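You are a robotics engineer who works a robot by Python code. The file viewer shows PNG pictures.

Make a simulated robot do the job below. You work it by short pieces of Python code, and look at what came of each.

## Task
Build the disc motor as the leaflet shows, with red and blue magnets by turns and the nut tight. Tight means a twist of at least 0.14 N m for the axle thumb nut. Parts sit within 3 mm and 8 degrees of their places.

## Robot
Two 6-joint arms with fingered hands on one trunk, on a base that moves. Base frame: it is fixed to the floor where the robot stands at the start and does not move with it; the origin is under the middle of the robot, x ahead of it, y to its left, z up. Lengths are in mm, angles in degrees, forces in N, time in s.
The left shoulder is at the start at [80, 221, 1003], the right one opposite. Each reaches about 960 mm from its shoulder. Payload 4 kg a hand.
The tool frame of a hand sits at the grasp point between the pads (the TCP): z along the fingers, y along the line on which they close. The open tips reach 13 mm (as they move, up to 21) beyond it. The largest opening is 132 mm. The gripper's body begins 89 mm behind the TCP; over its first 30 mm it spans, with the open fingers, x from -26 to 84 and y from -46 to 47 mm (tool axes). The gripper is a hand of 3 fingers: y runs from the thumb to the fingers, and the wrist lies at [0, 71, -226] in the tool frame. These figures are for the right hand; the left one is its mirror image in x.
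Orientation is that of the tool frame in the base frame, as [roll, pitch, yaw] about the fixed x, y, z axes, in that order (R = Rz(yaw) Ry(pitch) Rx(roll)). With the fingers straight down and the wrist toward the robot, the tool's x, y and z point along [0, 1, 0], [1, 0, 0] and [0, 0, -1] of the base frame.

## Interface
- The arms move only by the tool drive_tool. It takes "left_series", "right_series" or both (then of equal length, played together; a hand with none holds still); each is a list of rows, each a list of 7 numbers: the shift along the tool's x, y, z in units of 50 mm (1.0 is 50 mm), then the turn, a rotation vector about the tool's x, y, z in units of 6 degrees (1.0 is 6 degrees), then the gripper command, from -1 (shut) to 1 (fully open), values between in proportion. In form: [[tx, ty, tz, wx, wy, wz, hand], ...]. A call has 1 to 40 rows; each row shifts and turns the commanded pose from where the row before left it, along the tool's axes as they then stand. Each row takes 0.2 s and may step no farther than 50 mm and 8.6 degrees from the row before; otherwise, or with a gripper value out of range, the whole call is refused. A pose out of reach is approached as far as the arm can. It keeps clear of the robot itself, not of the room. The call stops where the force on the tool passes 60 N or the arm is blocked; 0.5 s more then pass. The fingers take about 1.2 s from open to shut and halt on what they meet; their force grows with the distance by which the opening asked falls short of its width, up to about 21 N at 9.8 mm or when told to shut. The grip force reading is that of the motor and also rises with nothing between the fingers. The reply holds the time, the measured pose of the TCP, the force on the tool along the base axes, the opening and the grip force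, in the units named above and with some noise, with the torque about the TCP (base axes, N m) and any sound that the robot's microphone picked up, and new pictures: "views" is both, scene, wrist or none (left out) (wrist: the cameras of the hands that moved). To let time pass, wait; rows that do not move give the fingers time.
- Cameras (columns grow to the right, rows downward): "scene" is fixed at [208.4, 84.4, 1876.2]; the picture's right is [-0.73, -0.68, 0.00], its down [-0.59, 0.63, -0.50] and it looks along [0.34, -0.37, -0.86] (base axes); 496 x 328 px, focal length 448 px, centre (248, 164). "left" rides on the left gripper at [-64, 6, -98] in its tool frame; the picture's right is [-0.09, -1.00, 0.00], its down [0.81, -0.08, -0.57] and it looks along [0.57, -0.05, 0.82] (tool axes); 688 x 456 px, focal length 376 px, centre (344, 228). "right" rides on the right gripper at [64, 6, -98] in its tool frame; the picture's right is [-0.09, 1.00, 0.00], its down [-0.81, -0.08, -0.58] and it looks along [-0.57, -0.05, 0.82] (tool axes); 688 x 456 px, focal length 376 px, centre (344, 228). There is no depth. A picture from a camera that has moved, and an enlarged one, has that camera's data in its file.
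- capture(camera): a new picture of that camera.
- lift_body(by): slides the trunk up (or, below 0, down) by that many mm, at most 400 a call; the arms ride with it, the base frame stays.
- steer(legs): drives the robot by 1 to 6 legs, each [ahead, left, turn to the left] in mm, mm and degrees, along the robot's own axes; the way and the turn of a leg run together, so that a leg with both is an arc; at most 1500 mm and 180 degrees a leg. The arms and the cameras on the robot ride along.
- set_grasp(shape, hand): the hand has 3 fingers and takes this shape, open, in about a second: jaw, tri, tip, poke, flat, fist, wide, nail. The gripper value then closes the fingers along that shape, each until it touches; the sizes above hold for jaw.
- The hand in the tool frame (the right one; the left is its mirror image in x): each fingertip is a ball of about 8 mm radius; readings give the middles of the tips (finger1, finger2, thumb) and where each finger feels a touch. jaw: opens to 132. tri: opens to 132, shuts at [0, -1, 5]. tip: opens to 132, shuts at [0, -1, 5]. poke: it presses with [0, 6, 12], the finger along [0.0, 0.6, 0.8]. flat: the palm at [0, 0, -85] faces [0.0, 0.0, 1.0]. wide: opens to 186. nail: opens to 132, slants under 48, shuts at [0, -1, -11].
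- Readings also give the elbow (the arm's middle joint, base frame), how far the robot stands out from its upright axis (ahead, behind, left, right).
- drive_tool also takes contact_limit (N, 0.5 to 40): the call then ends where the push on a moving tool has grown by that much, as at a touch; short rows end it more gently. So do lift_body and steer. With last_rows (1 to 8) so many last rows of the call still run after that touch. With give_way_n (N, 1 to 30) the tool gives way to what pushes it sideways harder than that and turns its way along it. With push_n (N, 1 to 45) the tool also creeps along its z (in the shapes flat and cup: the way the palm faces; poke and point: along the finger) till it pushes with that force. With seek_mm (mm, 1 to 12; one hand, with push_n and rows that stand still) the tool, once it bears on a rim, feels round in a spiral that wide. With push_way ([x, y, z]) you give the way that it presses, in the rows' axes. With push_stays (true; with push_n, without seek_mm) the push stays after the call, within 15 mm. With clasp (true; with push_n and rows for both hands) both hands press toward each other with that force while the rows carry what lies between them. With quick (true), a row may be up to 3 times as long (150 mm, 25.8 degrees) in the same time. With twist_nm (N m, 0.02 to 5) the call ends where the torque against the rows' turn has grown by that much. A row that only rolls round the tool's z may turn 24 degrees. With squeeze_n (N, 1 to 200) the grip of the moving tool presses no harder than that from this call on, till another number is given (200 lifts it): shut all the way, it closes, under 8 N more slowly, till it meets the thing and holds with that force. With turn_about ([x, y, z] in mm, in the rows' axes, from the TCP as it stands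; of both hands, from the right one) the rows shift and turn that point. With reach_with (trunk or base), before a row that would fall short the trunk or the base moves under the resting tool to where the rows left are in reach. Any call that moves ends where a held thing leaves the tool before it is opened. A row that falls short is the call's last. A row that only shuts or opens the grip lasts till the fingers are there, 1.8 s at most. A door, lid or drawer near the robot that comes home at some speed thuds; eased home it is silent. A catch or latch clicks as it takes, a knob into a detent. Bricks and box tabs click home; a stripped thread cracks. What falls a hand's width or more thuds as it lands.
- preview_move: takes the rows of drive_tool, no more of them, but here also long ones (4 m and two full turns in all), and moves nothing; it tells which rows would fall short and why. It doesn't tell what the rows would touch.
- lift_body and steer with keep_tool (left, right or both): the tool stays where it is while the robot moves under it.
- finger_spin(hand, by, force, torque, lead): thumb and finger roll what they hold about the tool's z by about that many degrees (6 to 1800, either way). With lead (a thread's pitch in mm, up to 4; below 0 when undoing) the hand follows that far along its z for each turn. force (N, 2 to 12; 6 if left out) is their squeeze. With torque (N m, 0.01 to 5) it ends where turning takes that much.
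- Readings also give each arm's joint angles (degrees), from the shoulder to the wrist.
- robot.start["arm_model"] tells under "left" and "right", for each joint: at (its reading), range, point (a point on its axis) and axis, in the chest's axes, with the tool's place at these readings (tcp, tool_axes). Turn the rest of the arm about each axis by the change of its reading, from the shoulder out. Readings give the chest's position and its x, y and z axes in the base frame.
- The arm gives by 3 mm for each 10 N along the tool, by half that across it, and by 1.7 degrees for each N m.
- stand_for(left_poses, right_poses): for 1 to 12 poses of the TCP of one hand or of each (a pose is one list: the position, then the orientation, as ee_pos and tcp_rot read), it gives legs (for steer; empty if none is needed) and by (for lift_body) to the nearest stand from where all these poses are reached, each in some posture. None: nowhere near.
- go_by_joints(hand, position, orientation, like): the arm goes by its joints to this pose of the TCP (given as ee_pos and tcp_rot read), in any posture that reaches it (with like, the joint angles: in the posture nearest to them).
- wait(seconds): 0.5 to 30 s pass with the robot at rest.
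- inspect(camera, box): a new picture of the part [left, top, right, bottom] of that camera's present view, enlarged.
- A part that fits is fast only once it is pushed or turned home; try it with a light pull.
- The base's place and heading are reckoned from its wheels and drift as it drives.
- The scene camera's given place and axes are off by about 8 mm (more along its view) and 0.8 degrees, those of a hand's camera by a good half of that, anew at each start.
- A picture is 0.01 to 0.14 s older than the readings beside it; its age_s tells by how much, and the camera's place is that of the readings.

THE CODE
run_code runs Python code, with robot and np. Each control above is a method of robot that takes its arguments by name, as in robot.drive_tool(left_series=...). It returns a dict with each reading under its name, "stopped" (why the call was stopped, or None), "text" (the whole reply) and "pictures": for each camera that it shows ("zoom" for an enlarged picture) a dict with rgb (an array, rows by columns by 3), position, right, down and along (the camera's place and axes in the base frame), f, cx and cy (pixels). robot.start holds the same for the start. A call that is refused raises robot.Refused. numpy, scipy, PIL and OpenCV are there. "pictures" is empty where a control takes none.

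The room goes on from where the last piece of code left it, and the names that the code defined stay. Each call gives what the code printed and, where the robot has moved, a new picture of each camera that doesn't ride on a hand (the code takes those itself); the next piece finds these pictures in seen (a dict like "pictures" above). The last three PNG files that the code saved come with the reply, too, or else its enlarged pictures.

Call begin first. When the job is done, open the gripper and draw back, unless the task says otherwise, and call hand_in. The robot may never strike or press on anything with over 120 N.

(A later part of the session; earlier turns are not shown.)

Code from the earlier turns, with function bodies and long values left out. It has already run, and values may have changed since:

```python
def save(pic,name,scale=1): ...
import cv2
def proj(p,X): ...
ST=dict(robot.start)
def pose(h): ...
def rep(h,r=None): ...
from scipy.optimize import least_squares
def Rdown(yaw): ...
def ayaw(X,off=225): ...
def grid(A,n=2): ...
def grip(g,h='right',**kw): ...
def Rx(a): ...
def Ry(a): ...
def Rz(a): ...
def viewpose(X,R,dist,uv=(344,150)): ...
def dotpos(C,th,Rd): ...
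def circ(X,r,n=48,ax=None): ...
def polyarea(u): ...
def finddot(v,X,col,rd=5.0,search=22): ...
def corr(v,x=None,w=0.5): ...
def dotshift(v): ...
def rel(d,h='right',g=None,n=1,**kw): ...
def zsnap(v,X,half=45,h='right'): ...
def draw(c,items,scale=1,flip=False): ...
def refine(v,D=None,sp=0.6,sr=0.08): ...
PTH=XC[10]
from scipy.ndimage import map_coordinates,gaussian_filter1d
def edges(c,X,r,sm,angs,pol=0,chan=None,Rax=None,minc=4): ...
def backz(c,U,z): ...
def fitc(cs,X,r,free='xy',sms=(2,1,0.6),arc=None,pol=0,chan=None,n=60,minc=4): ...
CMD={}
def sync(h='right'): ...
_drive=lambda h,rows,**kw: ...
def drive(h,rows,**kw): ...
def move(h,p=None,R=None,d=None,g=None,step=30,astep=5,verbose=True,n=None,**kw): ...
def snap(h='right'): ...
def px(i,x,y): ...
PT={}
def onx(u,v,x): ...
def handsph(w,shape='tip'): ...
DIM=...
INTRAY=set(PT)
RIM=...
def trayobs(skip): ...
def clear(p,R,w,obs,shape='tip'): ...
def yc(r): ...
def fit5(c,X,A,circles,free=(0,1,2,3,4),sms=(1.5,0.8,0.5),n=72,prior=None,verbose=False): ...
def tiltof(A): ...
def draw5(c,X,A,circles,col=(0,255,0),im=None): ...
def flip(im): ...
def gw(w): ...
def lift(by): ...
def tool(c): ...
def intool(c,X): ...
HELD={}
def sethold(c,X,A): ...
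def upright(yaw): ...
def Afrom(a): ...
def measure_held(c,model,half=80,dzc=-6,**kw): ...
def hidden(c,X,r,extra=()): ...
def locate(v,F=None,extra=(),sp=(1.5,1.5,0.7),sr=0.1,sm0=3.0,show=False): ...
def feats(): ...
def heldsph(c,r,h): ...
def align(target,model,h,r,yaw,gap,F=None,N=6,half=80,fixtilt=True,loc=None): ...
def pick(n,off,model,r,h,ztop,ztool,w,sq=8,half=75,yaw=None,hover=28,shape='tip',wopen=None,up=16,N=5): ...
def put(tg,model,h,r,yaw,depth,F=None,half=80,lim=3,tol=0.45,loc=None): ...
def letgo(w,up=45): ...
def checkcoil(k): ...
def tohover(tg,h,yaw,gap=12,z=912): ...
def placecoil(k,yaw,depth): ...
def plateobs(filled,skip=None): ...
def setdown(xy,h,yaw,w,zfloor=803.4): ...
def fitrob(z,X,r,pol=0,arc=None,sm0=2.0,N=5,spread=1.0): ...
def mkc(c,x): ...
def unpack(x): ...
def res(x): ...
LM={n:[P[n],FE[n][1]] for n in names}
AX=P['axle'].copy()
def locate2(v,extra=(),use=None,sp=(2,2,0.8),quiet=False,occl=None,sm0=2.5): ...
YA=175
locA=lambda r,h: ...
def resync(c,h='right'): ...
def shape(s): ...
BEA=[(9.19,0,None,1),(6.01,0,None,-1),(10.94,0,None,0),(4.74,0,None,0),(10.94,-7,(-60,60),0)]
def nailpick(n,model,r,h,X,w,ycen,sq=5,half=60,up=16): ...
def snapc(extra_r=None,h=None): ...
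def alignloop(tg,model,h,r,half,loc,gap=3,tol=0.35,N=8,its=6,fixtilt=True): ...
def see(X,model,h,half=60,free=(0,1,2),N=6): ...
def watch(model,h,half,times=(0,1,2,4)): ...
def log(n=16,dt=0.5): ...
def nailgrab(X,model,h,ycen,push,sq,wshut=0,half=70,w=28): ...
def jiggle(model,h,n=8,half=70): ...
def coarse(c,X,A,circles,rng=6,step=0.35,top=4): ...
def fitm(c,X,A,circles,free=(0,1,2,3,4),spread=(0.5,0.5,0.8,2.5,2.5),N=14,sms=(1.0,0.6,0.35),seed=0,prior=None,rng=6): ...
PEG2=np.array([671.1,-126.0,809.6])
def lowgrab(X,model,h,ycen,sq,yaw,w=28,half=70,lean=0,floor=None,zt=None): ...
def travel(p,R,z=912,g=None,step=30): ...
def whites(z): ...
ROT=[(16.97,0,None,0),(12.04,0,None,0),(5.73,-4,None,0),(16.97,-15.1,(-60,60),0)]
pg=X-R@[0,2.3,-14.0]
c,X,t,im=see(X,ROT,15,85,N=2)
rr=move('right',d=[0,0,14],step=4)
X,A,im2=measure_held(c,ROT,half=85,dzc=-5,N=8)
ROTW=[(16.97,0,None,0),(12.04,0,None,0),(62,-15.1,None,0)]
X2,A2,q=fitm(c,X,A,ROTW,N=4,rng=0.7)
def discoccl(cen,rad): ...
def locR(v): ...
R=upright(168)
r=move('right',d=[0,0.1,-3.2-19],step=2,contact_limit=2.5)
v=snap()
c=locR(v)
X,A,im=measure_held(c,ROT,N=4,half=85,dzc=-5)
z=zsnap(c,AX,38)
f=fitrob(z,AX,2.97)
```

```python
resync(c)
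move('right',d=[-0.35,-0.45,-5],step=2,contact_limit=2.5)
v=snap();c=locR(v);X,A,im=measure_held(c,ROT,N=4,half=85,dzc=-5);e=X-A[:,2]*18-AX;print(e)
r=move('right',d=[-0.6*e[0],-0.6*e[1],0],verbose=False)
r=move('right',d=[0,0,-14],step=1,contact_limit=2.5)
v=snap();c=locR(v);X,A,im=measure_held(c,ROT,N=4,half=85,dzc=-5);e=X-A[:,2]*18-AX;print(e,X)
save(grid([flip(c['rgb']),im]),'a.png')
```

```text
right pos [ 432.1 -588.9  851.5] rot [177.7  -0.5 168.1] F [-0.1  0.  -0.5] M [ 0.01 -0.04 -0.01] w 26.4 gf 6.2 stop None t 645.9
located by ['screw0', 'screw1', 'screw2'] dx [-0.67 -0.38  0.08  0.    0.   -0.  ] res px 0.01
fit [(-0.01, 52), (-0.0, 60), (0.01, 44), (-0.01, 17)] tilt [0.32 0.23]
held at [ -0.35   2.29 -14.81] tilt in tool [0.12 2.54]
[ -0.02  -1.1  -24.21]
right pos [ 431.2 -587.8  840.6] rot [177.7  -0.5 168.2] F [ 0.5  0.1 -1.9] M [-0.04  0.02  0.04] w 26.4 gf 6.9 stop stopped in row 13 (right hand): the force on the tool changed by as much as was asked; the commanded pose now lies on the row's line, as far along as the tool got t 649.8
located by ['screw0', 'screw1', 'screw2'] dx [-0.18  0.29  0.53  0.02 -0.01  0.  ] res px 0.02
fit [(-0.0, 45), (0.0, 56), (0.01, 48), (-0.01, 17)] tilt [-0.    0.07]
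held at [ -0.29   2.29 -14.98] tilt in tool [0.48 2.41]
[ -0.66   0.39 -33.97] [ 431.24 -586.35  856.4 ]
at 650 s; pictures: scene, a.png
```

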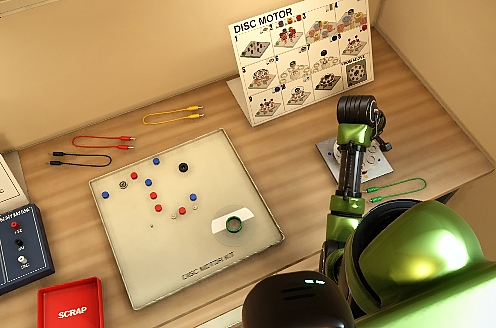

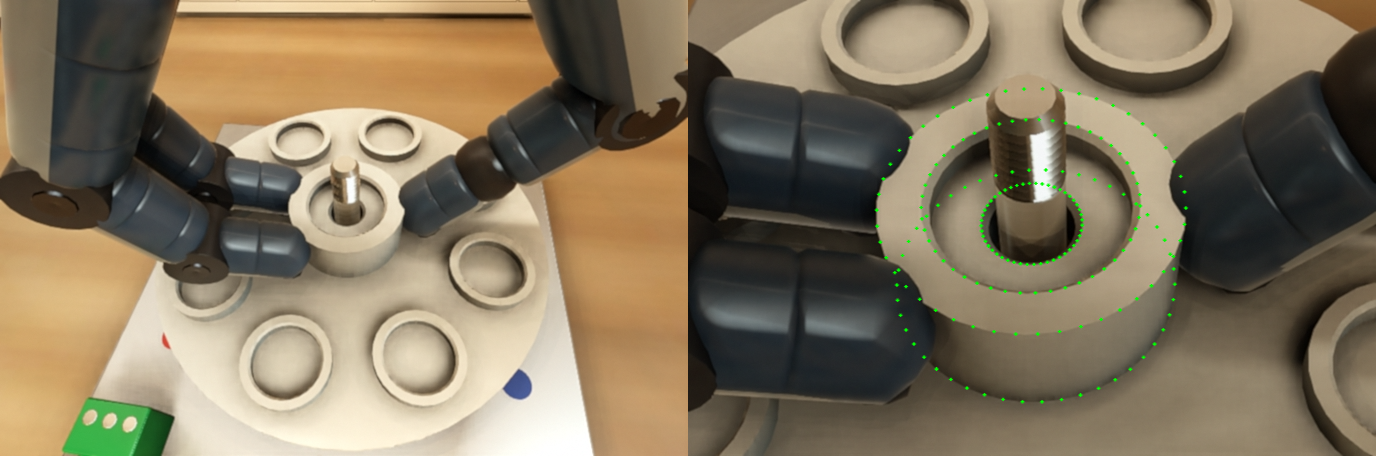

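```python
r=move('right',d=[0,0,-2.5],step=0.5,contact_limit=4)
rr=grip(gw(40));rep('right',rr)
rr=move('right',d=[0,0,22],step=5,contact_limit=3)
rr=move('right',d=[0,0,28],step=10,g=gw(100))
def locS(v,extra=()):
    return locate2(v,extra=extra,occl=discoccl(np.r_[AX[:2],840],62.5),use=('screw','dot','axle'))
v=snap();c=locS(v);resync(c);z=zsnap(c,np.r_[AX[:2],852],55)
X,A,q=fitm(z,np.r_[AX[:2],856],np.eye(3),ROT,N=4,rng=2);print(X,X[:2]-AX[:2],tiltof(A),q)
X2,A2,q=fitm(c,X,A,ROTW,N=4,rng=0.7);print('wide',X2,tiltof(A2),q)
save(grid([flip(draw5(c,X2,A2,ROTW)),flip(draw5(z,X,A,ROT))]),'a.png')
```

```text
right pos [ 431.4 -587.8  840.3] rot [177.7  -0.5 168.2] F [-1.4  0.   3.2] M [0.03 0.01 0.01] w 25.9 gf 6.9 stop None t 651.5
right pos [ 430.3 -588.   839.8] rot [177.8  -0.5 168.2] F [-0.3 -1.1  3.6] M [ 0.01  0.   -0.02] w 39.7 gf 4.0 stop None t 653.2
right pos [ 432.1 -587.2  843.3] rot [177.7  -0.5 168.2] F [ 0.2  0.1 -0.2] M [0.03 0.02 0.01] w 39.4 gf 0.0 stop stopped in row 3 (right hand): the held thing left the tool; the commanded pose is now the measured one t 654.2
right pos [ 432.2 -587.4  871.4] rot [177.7  -0.5 168.2] F [0.4 0.1 0.5] M [0.03 0.   0.01] w 101.2 gf 0.1 stop None t 655.3
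located by ['axle', 'screw0', 'screw1', 'screw2'] dx [ 0.03  0.11  0.04  0.01 -0.   -0.02] res px 0.01
[ 432.22 -587.35  856.44] [ 0.31 -0.59] [ 0.19 -0.01] [(-0.01, 60), (0.0, 56), (0.02, 51), (-0.01, 20)]
wide [ 432.11 -587.34  856.62] [-0.23 -0.17] [(0.0, 60), (-0.05, 55), (0.0, 57)]
at 656 s; pictures: scene, a.png
```

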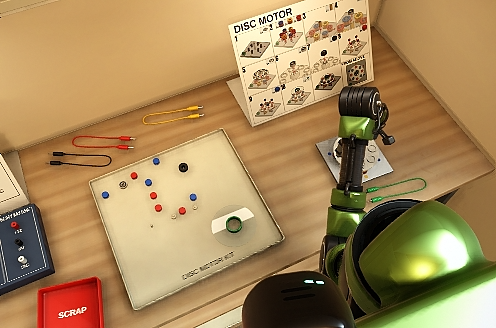

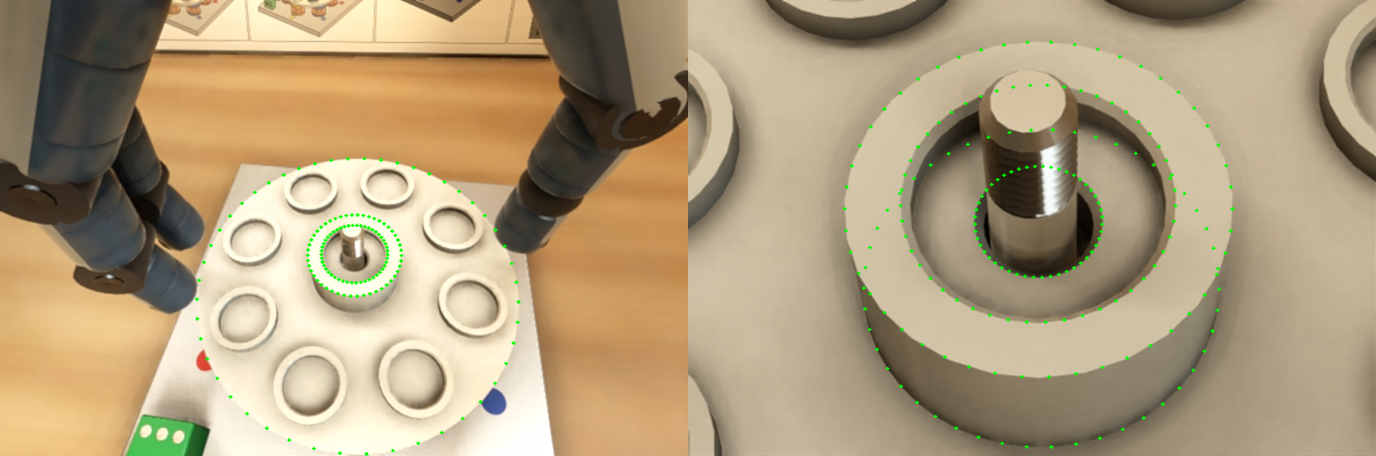

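```python
POC=[(11.98,0,None,0),(9.85,0,None,0)]
def pocketangle(c,cen,zt=845.4,guess=None,skip=(),show=None):
    # coarse angle from the whole picture, then enlarged fits of the visible pockets
    im=cv2.GaussianBlur(c['rgb'].astype(np.float32).mean(2),(0,0),0.7);best=[]
    angs=np.arange(0,45,0.5)
    for a in angs:
        s=0
        for k in range(8):
            Xk=np.r_[cen[:2]+45*np.array([np.cos(np.radians(a+45*k)),np.sin(np.radians(a+45*k))]),zt]
            if hidden(c,Xk,11)>0.3: continue
            vals=[map_coordinates(im,(proj(c,circ(Xk,r,32))-.5).T[::-1],order=1,mode='nearest') for r in(10.9,8.8,12.9)]
            s+=np.mean(np.minimum(vals[0]-vals[1],40))+np.mean(np.minimum(vals[0]-vals[2],40))
        best.append(s)
    a=angs[int(np.argmax(best))];out=[];ims=[]
    for k in range(8):
        Xk=np.r_[cen[:2]+45*np.array([np.cos(np.radians(a+45*k)),np.sin(np.radians(a+45*k))]),zt];u=proj(c,Xk)
        if hidden(c,Xk,11)>0.15 or not(30<u[0]<658 and 30<u[1]<426): continue
        z=zsnap(c,Xk,max(38,int(376*16/np.linalg.norm(Xk-c['position']))));f,e,fr=fitrob(z,Xk,11.98,sm0=1.2,N=3,spread=0.6)
        if fr>0.6: out.append((a+45*k,f[:3]))
    P=np.array([o[1][:2] for o in out]);A_=np.radians([o[0] for o in out])
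    s=least_squares(lambda x:np.r_[(x[:2]+45.0*np.stack([np.cos(A_+x[2]),np.sin(A_+x[2])],1)-P).ravel(),0.2*(x[:2]-cen[:2])],np.r_[cen[:2],0],loss='soft_l1',f_scale=0.2)
    print('pockets',len(out),'centre',s.x[:2]-AX[:2],'res',np.round(np.abs(s.fun[:-2]).max(),2))
    return a+np.degrees(s.x[2]),s.x[:2]
ang,cen=pocketangle(c,X);print(ang,'wanted',PTH%45)
```

```text
pockets 8 centre [ 0.28 -0.57] res 0.06
7.9107600856046 wanted 19.317278807032917
at 656 s; pictures: 1481_zoom.png, 1482_zoom.png, 1483_zoom.png
```

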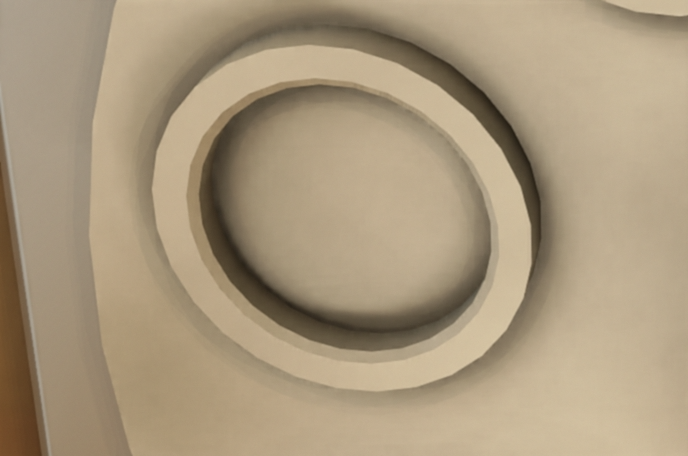

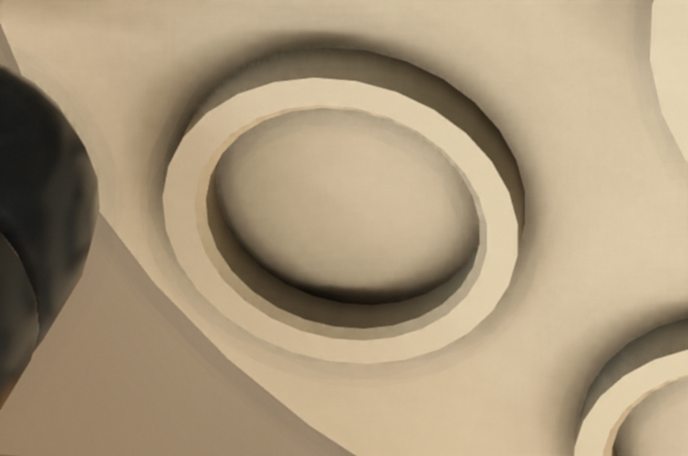

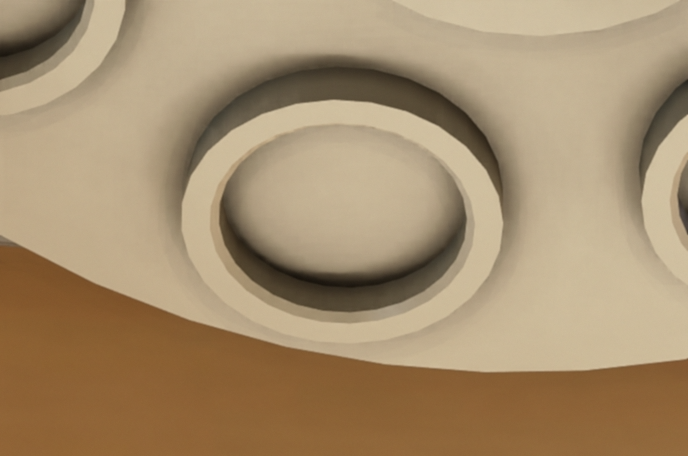

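```python
R=Rdown(166)@Rx(-2.5);Xh=np.r_[AX[:2]+[0.1,-0.2],856.4]
move('right',Xh-R@[-0.2,2.3,-13.5]+[0,0,16],R,g=gw(40),step=10)
v=snap();c=locS(v);resync(c)
r=move('right',Xh-R@[-0.2,2.3,-13.5],R,step=3,contact_limit=2.5)
rr=grip(-1,squeeze_n=3);rep('right',rr)
p0,R0=CMD['right'];Q=Rz(11.4)
r=move('right',np.r_[AX[:2],0]+Q@(p0-np.r_[AX[:2],0]),Q@R0,n=6)
rr=grip(gw(42));rep('right',rr)
rr=move('right',d=[0,0,10],step=5);rr=move('right',d=[0,0,28],step=10,g=gw(100))
v=snap();c=locS(v);resync(c);z=zsnap(c,np.r_[AX[:2],852],55)
X,A,q=fitm(z,np.r_[AX[:2],856],np.eye(3),ROT,N=4,rng=2);print(X,X[:2]-AX[:2],tiltof(A),q)
ang,cen=pocketangle(c,X);print(ang)
save(grid([flip(c['rgb']),flip(draw5(z,X,A,ROT))]),'a.png')
```

```text
right pos [ 433.6 -587.8  857.7] rot [177.6   0.1 166.2] F [ 0.2 -0.1 -0.3] M [ 0.    0.01 -0.01] w 51.4 gf 0.0 stop None t 656.8
located by ['axle', 'screw0', 'screw1', 'screw2'] dx [-1.11 -0.54  0.12 -0.04  0.01  0.04] res px 0.01
right pos [ 431.4 -588.7  843. ] rot [177.6   0.1 166.2] F [ 0.4 -0.5  0. ] M [-0.02 -0.01 -0.01] w 38.9 gf 0.0 stop None t 659.2
right pos [ 431.  -588.3  842.7] rot [177.5  -0.1 165.7] F [ 0.1  0.3 -0.4] M [0.01 0.03 0.  ] w 26.4 gf 3.5 stop None t 660.5
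right pos [ 431.1 -589.1  842.5] rot [177.4  -0.3 177. ] F [-0.6 -0.3  0.4] M [0.02 0.03 0.05] w 26.6 gf 3.3 stop None t 662.1
right pos [ 430.8 -589.   842.4] rot [177.2  -0.2 177.2] F [ 1.  -0.6 -0.4] M [ 0.    0.02 -0.02] w 41.2 gf 0.1 stop None t 663.2
right pos [ 431.  -588.9  852. ] rot [177.3  -0.2 177.1] F [-0.6 -0.6 -0.9] M [-0.02  0.    0.03] w 41.4 gf 0.0 stop None t 664.0
right pos [ 430.3 -589.3  880.2] rot [177.2  -0.2 177.1] F [ 0.5  0.5 -0.3] M [ 0.03 -0.01 -0.04] w 99.6 gf 0.1 stop None t 665.1
located by ['axle', 'dot4', 'screw0', 'screw1', 'screw2'] dx [0.09 0.02 0.74 0.03 0.04 0.01] res px 0.06
[ 432.45 -586.99  856.46] [ 0.54 -0.24] [ 0.15 -0.03] [(-0.01, 60), (0.01, 55), (0.02, 52), (-0.0, 20)]
pockets 8 centre [ 0.54 -0.22] res 0.05
17.879679532482132
at 666 s; pictures: scene, a.png
```

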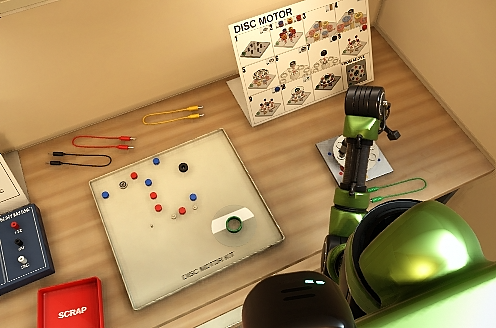

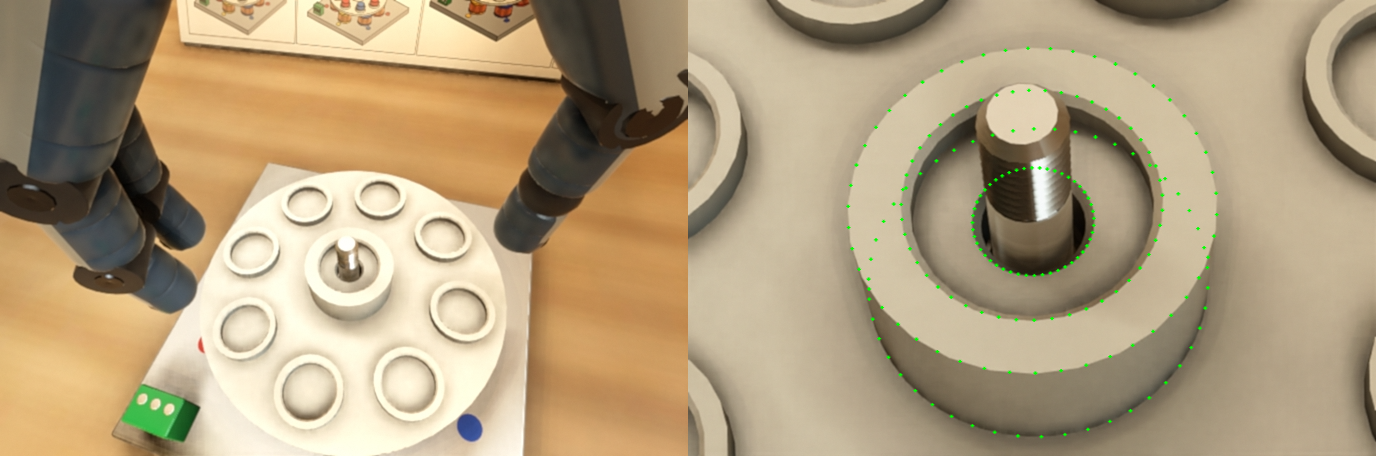

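```python
INTRAY.discard('rotor');INTRAY.discard('be1');print(INTRAY)
RIM=[(o[0],o[1],815.5,o[3]) for o in RIM]
for n in INTRAY:
    if n[0]=='m': DIM[n[:2]]=(9,816)
def scan(n,w,ztcp,shape='nail',offs=range(166,257,6),yy=2):
    a0=ayaw(PT[n],0);s=n+' az %d:'%a0
    for off in offs:
        R=Rdown(a0+off);p=np.r_[PT[n][:2],ztcp]-R@[0,yy,0];cl=clear(p,R,w,trayobs(n),shape);s+=' %d:%s'%(off,cl[0])+(cl[1] if cl[0]<2 else '')
    print(s)
scan('be2',27,802);scan('nut',32,802)
```

```text
{'nut', 'mB4', 'mR3', 'cover', 'mB2', 'mR2', 'peg1', 'mR1', 'mB1', 'be2', 'mR4', 'mB3', 'peg3', 'peg2'}
be2 az 5: 166:-5.9mR4 172:-6.2mR4 178:-5.9mR4 184:-4.8mR4 190:-3.2mR4 196:-1.0mR4 202:1.7mR4 208:4.4 214:6.9 220:5.6 226:4.6 232:4.0 238:3.6 244:3.5 250:3.7 256:4.1
nut az -8: 166:27.6 172:31.4 178:35.4 184:36.6 190:37.6 196:38.6 202:34.7 208:31.1 214:28.0 220:25.3 226:23.1 232:21.3 238:19.9 244:19.0 250:18.4 256:18.2
at 666 s; pictures: none, as the robot has not moved
```

```python
def see(X,model,h,half=60,free=(0,1,2),N=6,need=0.5):
    v=snap();c=corr(v);z=zsnap(c,X-[0,0,h/3],half)
    X,A,q=fitm(z,X,np.eye(3),model,free=free,N=N,sms=(1.2,0.7,0.35));t=intool(c,X);print('seen',X,q,'in tool',t)
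    im=flip(draw5(z,X,A,model));m=60 if model[0][2] is None else 60*(model[0][2][1]-model[0][2][0])/360
    if q[0] is None or q[0][1]<need*m: save(grid([flip(c['rgb']),im]),'a.png');raise Exception('poor fit')
    return c,X,t,im
R=Rdown(ayaw(PT['be2'],218))@Rx(3)
travel(np.r_[PT['be2'][:2],828]-R@[0,1.5,0],R,z=900,g=gw(29))
Xb=nailgrab(np.array([838.7,-97.2,811.3]),BEA,7,1.5,10,3)
r=move('right',d=[0,0,9],step=3)
v=snap();c=corr(v);resync(c);X,A,im=measure_held(c,BEA,half=70,dzc=-2,N=4);print(ST['right_touch'])
save(grid([flip(c['rgb']),im]),'a.png')
```

```text
right pos [840.9 -98.  826.8] rot [-176.8   -0.2 -136.3] F [-0.9 -0.5  0.1] M [-0.02  0.02  0.03] w 29.9 gf 0.0 stop None t 673.5
seen [840.05 -95.45 810.35] [(-0.02, 60), (0.0, 60), (0.0, 59), (-0.01, 60), (0.03, 17)] in tool [-0.63  3.11 16.76]
seen [839.34 -94.89 810.55] [(-0.01, 60), (0.0, 60), (0.0, 59), (0.0, 59), (0.0, 17)] in tool [0.02 1.73 1.14]
right pos [841.9 -95.4 802. ] rot [-177.    -0.1 -136.4] F [-1.9  0.1 10.4] M [ 0.1   0.15 -0.01] w 27.7 gf 0.1 stop None t 678.6
[[11.9, 21.6, -10.7], [-12.3, 20.9, -10.3], [0.3, -23.2, -12.1]] [[11.4, 21.1, -2.7], [-11.7, 21.1, -3.0], [-0.7, -21.8, -0.4]]
right pos [841.7 -97.2 801.3] rot [-176.7   -0.1 -136.3] F [ 0.6 -0.5  7.2] M [0.03 0.05 0.02] w 15.9 gf 2.6 stop None t 679.9
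[[11.9, 15.0, -12.3], [-11.5, 14.3, -12.1], [0.1, -16.0, -13.1]] [[10.0, 14.2, -5.2], [-10.0, 13.2, -4.6], [0.1, -12.5, -5.7]]
right pos [841.3 -96.6 806.6] rot [-176.8   -0.3 -136.4] F [ 0.5 -0.2  0. ] M [-0.01  0.02 -0.03] w 15.0 gf 3.3 stop None t 681.1
fit [(-0.01, 55), (0.01, 60), (0.01, 41), (-0.01, 60), (0.03, 14)] tilt [0.27 0.84]
held at [ 0.56  2.84 -9.36] tilt in tool [-0.48 -2.76]
[[6.6, 10.2, -6.3], [-7.1, 10.1, -5.7], [0.2, -9.0, -8.9]]
at 682 s; pictures: scene, a.png
```

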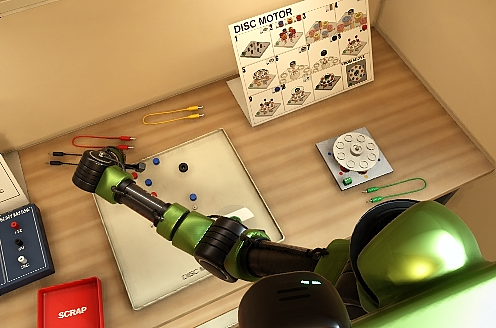

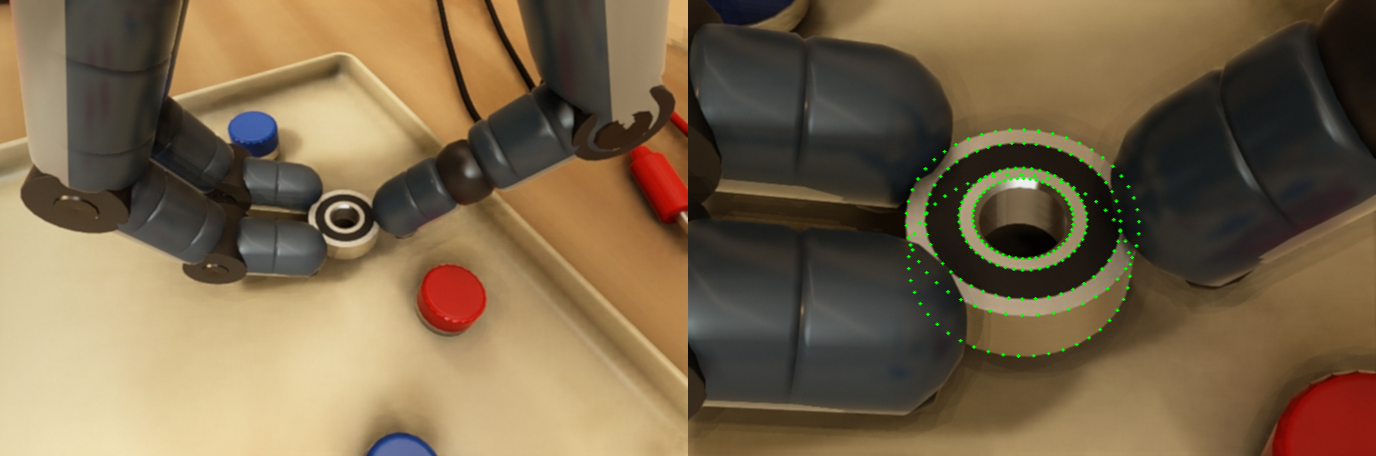

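```python
INTRAY.discard('be2')
def mv(*a,**k):
    r=move('right',*a,**{'verbose':False,**k})
    if r['stopped']: raise Exception(r['stopped'])
    return r
mv(d=[0,0,14],step=4)
R=upright(ayaw(PT['peg2'],234))
mv(np.r_[735,-88,831]-R@HELD['X'],R,step=12,astep=3)
mv(np.r_[PEG2[:2]+[14,12],833]-R@HELD['X'],R,step=12,astep=3)
v=snap();c=corr(v);resync(c);X,A,im2=measure_held(c,BEA,half=70,dzc=-2,N=4)
z=zsnap(c,PEG2,38);PEGM=[(6.45,0,(-110,110),0),(6.45,-5.5,(-60,60),0),(1.59,4.3,None,0),(2.81,0,(-70,70),0)]
Xp,Ap,q=fitm(z,PEG2,np.eye(3),PEGM,free=(0,1),N=3,rng=4);print(Xp,q,X)
save(grid([im2,flip(draw5(z,Xp,Ap,PEGM))]),'a.png')
```

```text
fit [(-0.02, 57), (0.02, 60), (0.0, 42), (-0.01, 60), (0.0, 13)] tilt [ 1.79 -1.44]
held at [ 0.42  2.42 -8.92] tilt in tool [-0.35 -4.87]
[ 670.63 -125.96  809.6 ] [(0.01, 34), (0.01, 19), (0.02, 52), (0.0, 22)] [ 684.38 -113.2   831.92]
at 687 s; pictures: scene, a.png
```

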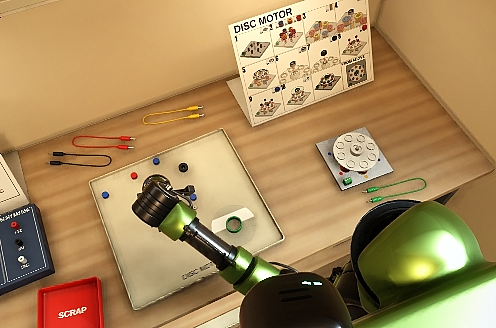

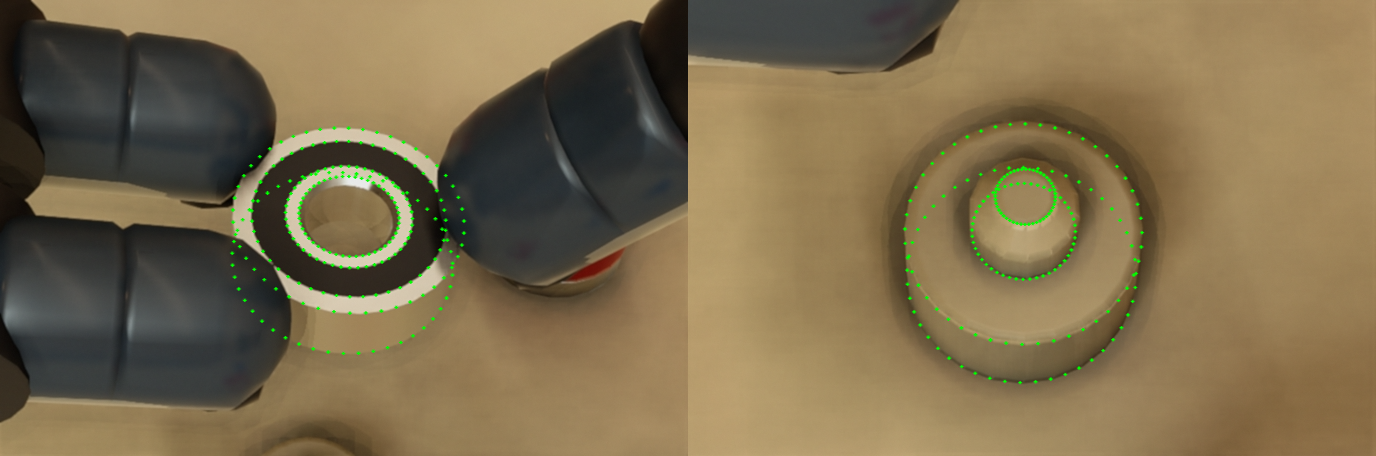

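```python
mv(d=np.r_[Xp[:2]-X[:2],-5],step=6)
r=move('right',d=[0,0,-(X[2]-5-816.6)-1],step=1.5,contact_limit=2.2)
v=snap();c=corr(v);X,A,im=measure_held(c,BEA,half=70,dzc=-2,N=4);print(X)
assert abs(X[2]-816.6)<2
grip(gw(28));move('right',d=[0,0,10],step=5)
lowgrab(X,BEA,7,2.0,3.5,ayaw(PT['peg2'],234),zt=12.5)
```

```text
right pos [ 673.4 -126.7  807.8] rot [-177.3    0.7 -122.2] F [-0.7  0.1  1.2] M [0.02 0.   0.02] w 14.5 gf 3.5 stop None t 690.5
fit [(-0.02, 56), (0.01, 60), (0.01, 44), (-0.02, 60), (0.01, 16)] tilt [0.13 0.03]
held at [ 0.41  2.55 -9.5 ] tilt in tool [-0.7  -2.76]
[ 670.79 -125.62  817.4 ]
right pos [ 674.1 -128.3  815.4] rot [-177.3    0.6 -122.2] F [-0.2 -0.7 -0.4] M [ 0.    0.   -0.01] w 27.6 gf 0.0 stop None t 692.9
seen [ 670.32 -126.01  816.17] [(-0.02, 60), (0.01, 60), (0.02, 60), (-0.02, 59), (0.02, 20)] in tool [ 0.79  3.11 -0.57]
seen [ 670.4  -125.16  816.8 ] [(-0.02, 60), (0.01, 60), (0.01, 60), (-0.02, 60), (0.01, 20)] in tool [ 0.08  1.73 -0.03]
right pos [ 673.2 -126.9  803. ] rot [-179.6   -0.1 -122.3] F [ 0.7 -0.2 -0.3] M [ 0.    0.04 -0.01] w 27.7 gf 0.0 stop stopped in row 5 (right hand): the force on the tool changed by as much as was asked; the commanded pose now lies on the row's line, as far along as the tool got t 697.9
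None
seen [ 670.9  -126.07  816.8 ] [(-0.02, 60), (0.01, 60), (0.0, 60), (-0.02, 60), (0.02, 20)] in tool [ -0.03   2.25 -13.95]
right pos [ 671.6 -128.4  802.9] rot [-179.6    0.  -122.3] F [0.2 0.1 0.3] M [-0.01 -0.03 -0.02] w 13.2 gf 3.8 stop None t 699.6
[[11.8, 14.0, -11.3], [-12.0, 14.9, -9.5], [-0.1, -15.6, -12.0]] [[6.0, 9.1, -11.8], [-8.0, 10.0, -10.1], [0.3, -9.6, -9.8]]
right pos [ 671.7 -127.5  816.7] rot [-179.6   -0.1 -122.3] F [-0.1 -0.2 -0.1] M [0.03 0.02 0.  ] w 13.3 gf 3.6 stop None t 700.9
[[6.1, 10.4, -11.0], [-8.3, 9.8, -9.7], [-1.8, -9.2, -12.8]]
fit [(-0.02, 60), (0.0, 60), (0.01, 49), (-0.0, 60), (0.0, 14)] tilt [-1.74  1.92]
held at [ -0.75   2.9  -14.24] tilt in tool [-0.79  2.08]
at 701 s; pictures: scene, a.png
```

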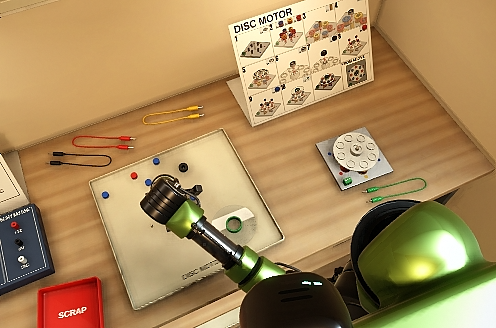

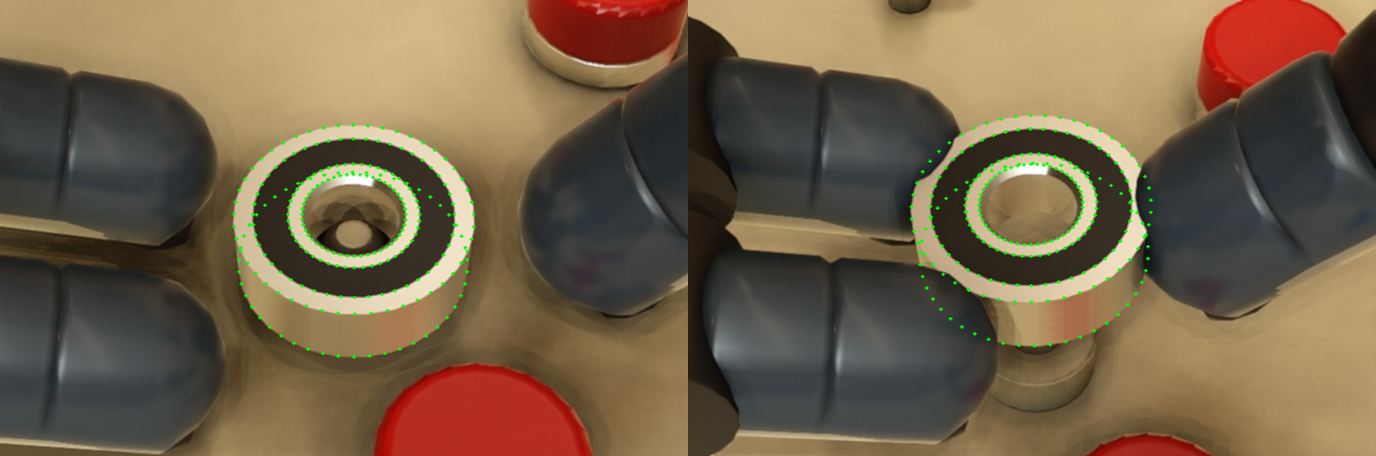

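```python
LM['hub']=[np.r_[AX[:2]+[0.54,-0.23],856.45],16.97]
def locH(r,h):
    def f(v):
        c=corr(v);return locate2(v,extra=heldsph(c,r,h),occl=discoccl(np.r_[AX[:2],840],62.5),use=('screw','dot','pock'))
    return f
for k in range(8): LM['pock%d'%k]=[np.r_[cen+45*np.array([np.cos(np.radians(ang+45*k)),np.sin(np.radians(ang+45*k))]),845.45],11.98]
R=upright(YA);travel(AX+[0,0,7+12]-R@HELD['X'],R,z=893,step=22)
e=alignloop(AX,BEA,7,11,70,locH(11,7),gap=4,tol=0.45,N=4,its=5)
r=move('right',d=[-0.6*e[0],-0.6*e[1],-e[2]-9],step=1.5,contact_limit=2.2)
v=snap();c=locH(11,7)(v);X,A,im=measure_held(c,BEA,N=4,half=70,dzc=-2);print(X-A[:,2]*7-AX)
save(grid([flip(c['rgb']),im]),'a.png')
```

```text
right pos [ 432.4 -589.6  874.3] rot [178.1   0.4 175.3] F [ 0.2 -0.3  0.3] M [-0.03  0.01 -0.01] w 13.3 gf 3.5 stop None t 709.9
located by ['screw0', 'screw1', 'screw2', 'pock2', 'pock3', 'pock4', 'pock5'] dx [ 0.29  0.18 -0.01  0.1   0.02  0.  ] res px 0.08
fit [(-0.02, 59), (0.0, 60), (0.01, 43), (-0.0, 60), (0.02, 13)] tilt [ 0.13 -0.79]
held at [ -0.81   2.6  -14.35] tilt in tool [-0.51  1.26]
bottom - target [ 1.2  -0.99  9.87]
located by ['screw0', 'screw1', 'screw2', 'pock2', 'pock3', 'pock4', 'pock5'] dx [ 0.18  0.06 -0.    0.05  0.03  0.03] res px 0.1
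fit [(-0.01, 59), (0.0, 60), (0.01, 48), (-0.0, 60), (0.0, 13)] tilt [-0.35 -0.2 ]
held at [ -0.8    2.59 -14.36] tilt in tool [-0.55  1.27]
bottom - target [ 0.75 -0.13  4.56]
located by ['screw0', 'screw1', 'screw2', 'pock2', 'pock3', 'pock4', 'pock5'] dx [-0.14 -0.45 -0.25  0.01  0.02 -0.07] res px 0.08
fit [(-0.01, 59), (0.0, 60), (0.0, 46), (-0.0, 60), (-0.0, 13)] tilt [0.1  0.14]
held at [ -0.8    2.59 -14.36] tilt in tool [-0.56  1.29]
bottom - target [ 0.2  -0.18  3.98]
right pos [ 432.3 -588.6  855.8] rot [178.8   0.5 175.4] F [-0.5 -0.4 -0.4] M [0.02 0.04 0.01] w 13.3 gf 3.1 stop None t 714.9
located by ['screw0', 'screw1', 'screw2', 'pock2', 'pock3', 'pock4', 'pock5'] dx [-0.88 -0.21  0.19  0.07  0.03 -0.04] res px 0.16
fit [(-0.01, 59), (0.01, 60), (0.02, 52), (-0.03, 59), (0.01, 13)] tilt [0.06 0.02]
held at [ -0.7    2.44 -14.56] tilt in tool [-0.54  1.2 ]
[ 0.01  0.57 -8.48]
at 715 s; pictures: scene, b.png, a.png
```

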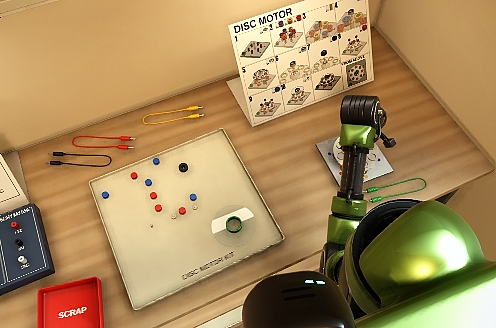

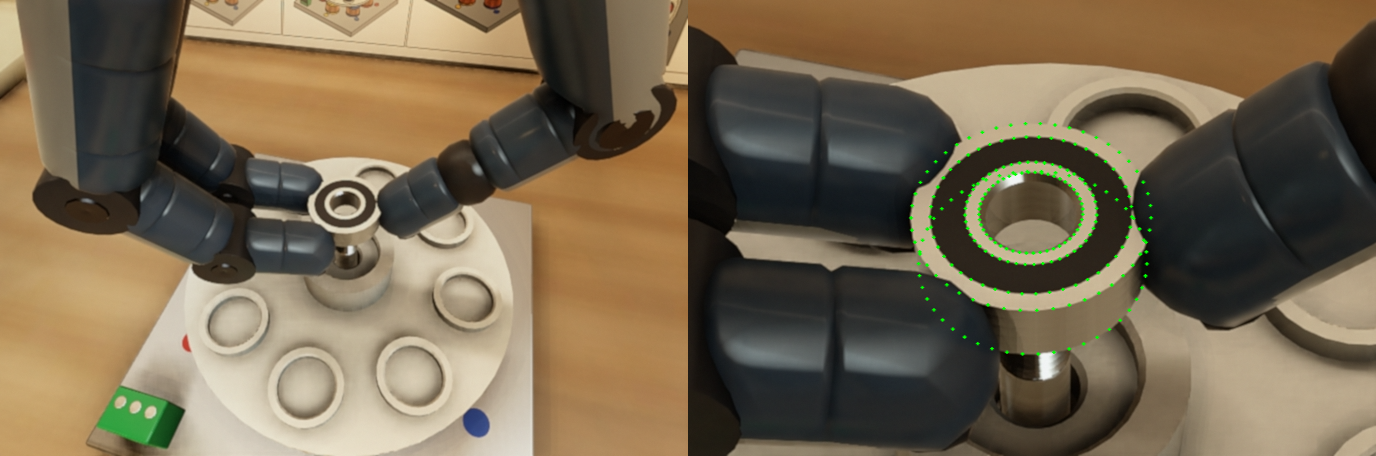

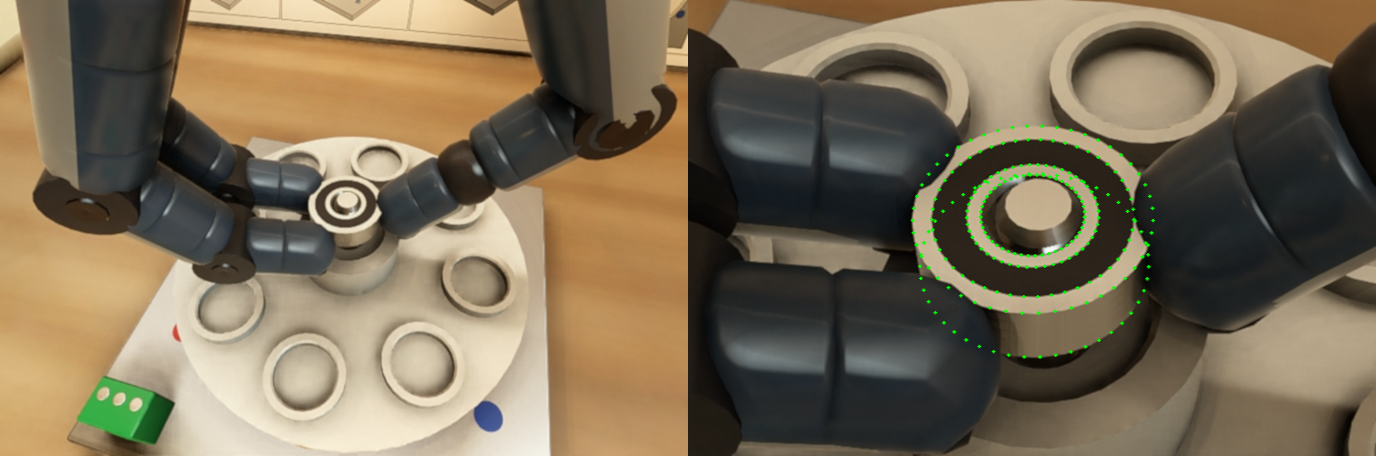

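```python
r=move('right',d=[0,-0.3,-1.2],step=0.6,contact_limit=2)
rr=grip(gw(30));rep('right',rr);print([l for l in rr['text'].split('\n') if 'sound' in l or 'touch' in l])
rr=move('right',d=[0,0,12],step=5);rr=move('right',d=[0,0,18],step=10,g=gw(100))
v=snap();c=locS(v);resync(c);z=zsnap(c,np.r_[AX[:2],858],50)
BEA2=BEA[:4]
X,A,q=fitm(z,np.r_[AX[:2],859.5],np.eye(3),BEA2,N=8,rng=3);print(X,X[:2]-AX[:2],tiltof(A),q)
Xh,Ah,q=fitm(z,np.r_[AX[:2],856.4],np.eye(3),[ROT[0],ROT[3]],N=4,rng=2);print(Xh,Xh[:2]-AX[:2],tiltof(Ah),q)
save(grid([flip(c['rgb']),flip(draw5(z,X,A,BEA2))]),'a.png')
```

```text
right pos [ 431.5 -589.1  855.8] rot [178.8   0.5 175.4] F [0.1 0.3 0.1] M [-0.02 -0.03  0.01] w 13.1 gf 3.7 stop None t 716.2
right pos [ 430.4 -588.6  855.2] rot [178.8   0.5 175.4] F [ 0.4 -0.3  0.2] M [-0.03 -0.04  0.05] w 29.2 gf 0.0 stop None t 717.5
[]
right pos [ 431.4 -589.   866.3] rot [178.8   0.5 175.4] F [ 0.8 -0.2 -0.5] M [-0.03 -0.02  0.02] w 29.3 gf 0.1 stop None t 718.7
right pos [ 432.4 -589.4  885.7] rot [178.8   0.5 175.4] F [ 0.4  0.3 -0.3] M [-0.02  0.    0.01] w 98.6 gf 0.0 stop None t 719.6
located by ['axle', 'screw0', 'screw1', 'screw2'] dx [-0.29 -0.   -0.43 -0.01  0.01 -0.02] res px 0.02
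[ 431.91 -586.79  860.02] [ 0.   -0.03] [ 0.26 -0.17] [(-0.0, 51), (-0.01, 45), (0.01, 57), (-0.01, 44)]
[ 432.35 -586.93  856.39] [ 0.45 -0.17] [ 0.16 -0.06] [(-0.0, 60), (0.01, 9)]
at 720 s; pictures: scene, a.png
```

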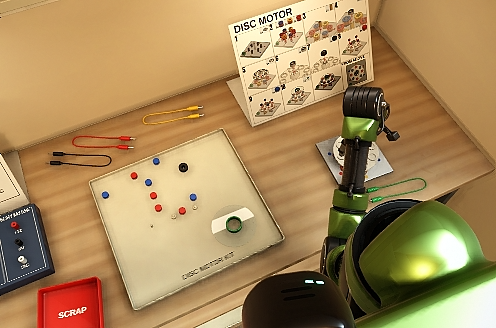

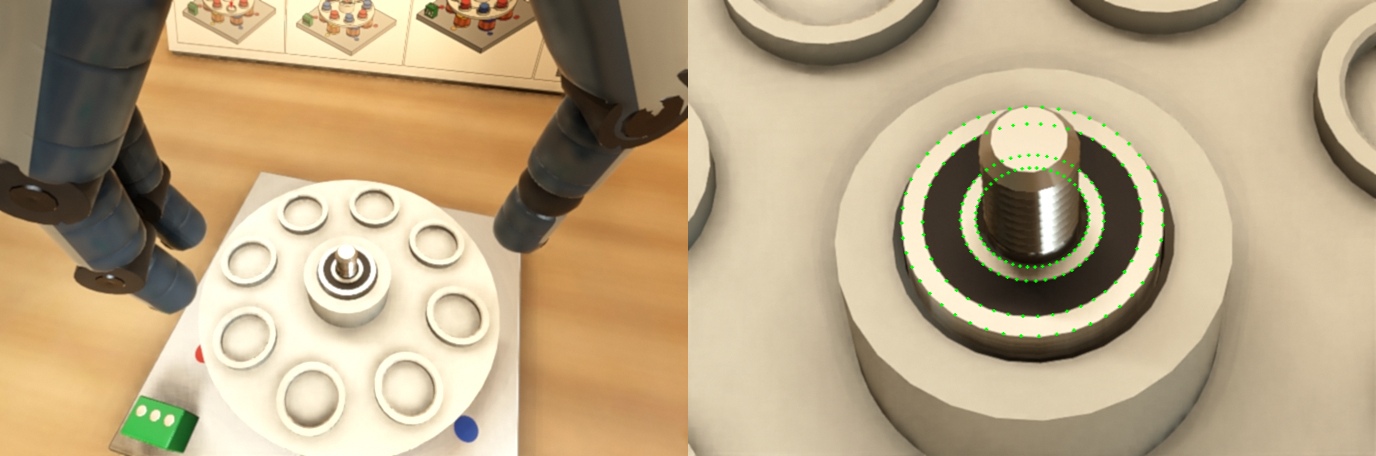

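```python
n='nut';R=Rdown(ayaw(PT[n],215))@Ry(-18)
mv(d=[0,0,15]);p=viewpose(np.r_[PT[n][:2],812],R,185,(344,190));travel(p,R,z=900,g=gw(60))
v=snap();c1_=corr(v);zn1=zsnap(c1_,np.r_[PT[n][:2],812],38)
R=Rdown(ayaw(PT[n],215));travel(np.r_[PT[n][:2],835]-R@[0,1.5,0],R,z=835,g=gw(36))
v=snap();c=corr(v);resync(c);zn2=zsnap(c,np.r_[PT[n][:2],812],50)
g=lambda im:(255*(im/255.)**0.55).astype(np.uint8)
save(grid([flip(g(zn1['rgb'])),flip(g(zn2['rgb']))]),'a.png')
```

```text
right pos [ 716.2 -260.1  864.2] rot [-179.9   17.9 -153.2] F [ 0.2 -0.6  0.5] M [-0.04 -0.04 -0.02] w 59.8 gf 0.2 stop None t 726.0
right pos [ 757.4 -243.7  834.2] rot [-179.8    0.  -153.1] F [ 1.2 -0.4 -0.2] M [ 0.02 -0.03  0.01] w 36.3 gf 0.0 stop None t 728.1
at 729 s; pictures: scene, a.png
```

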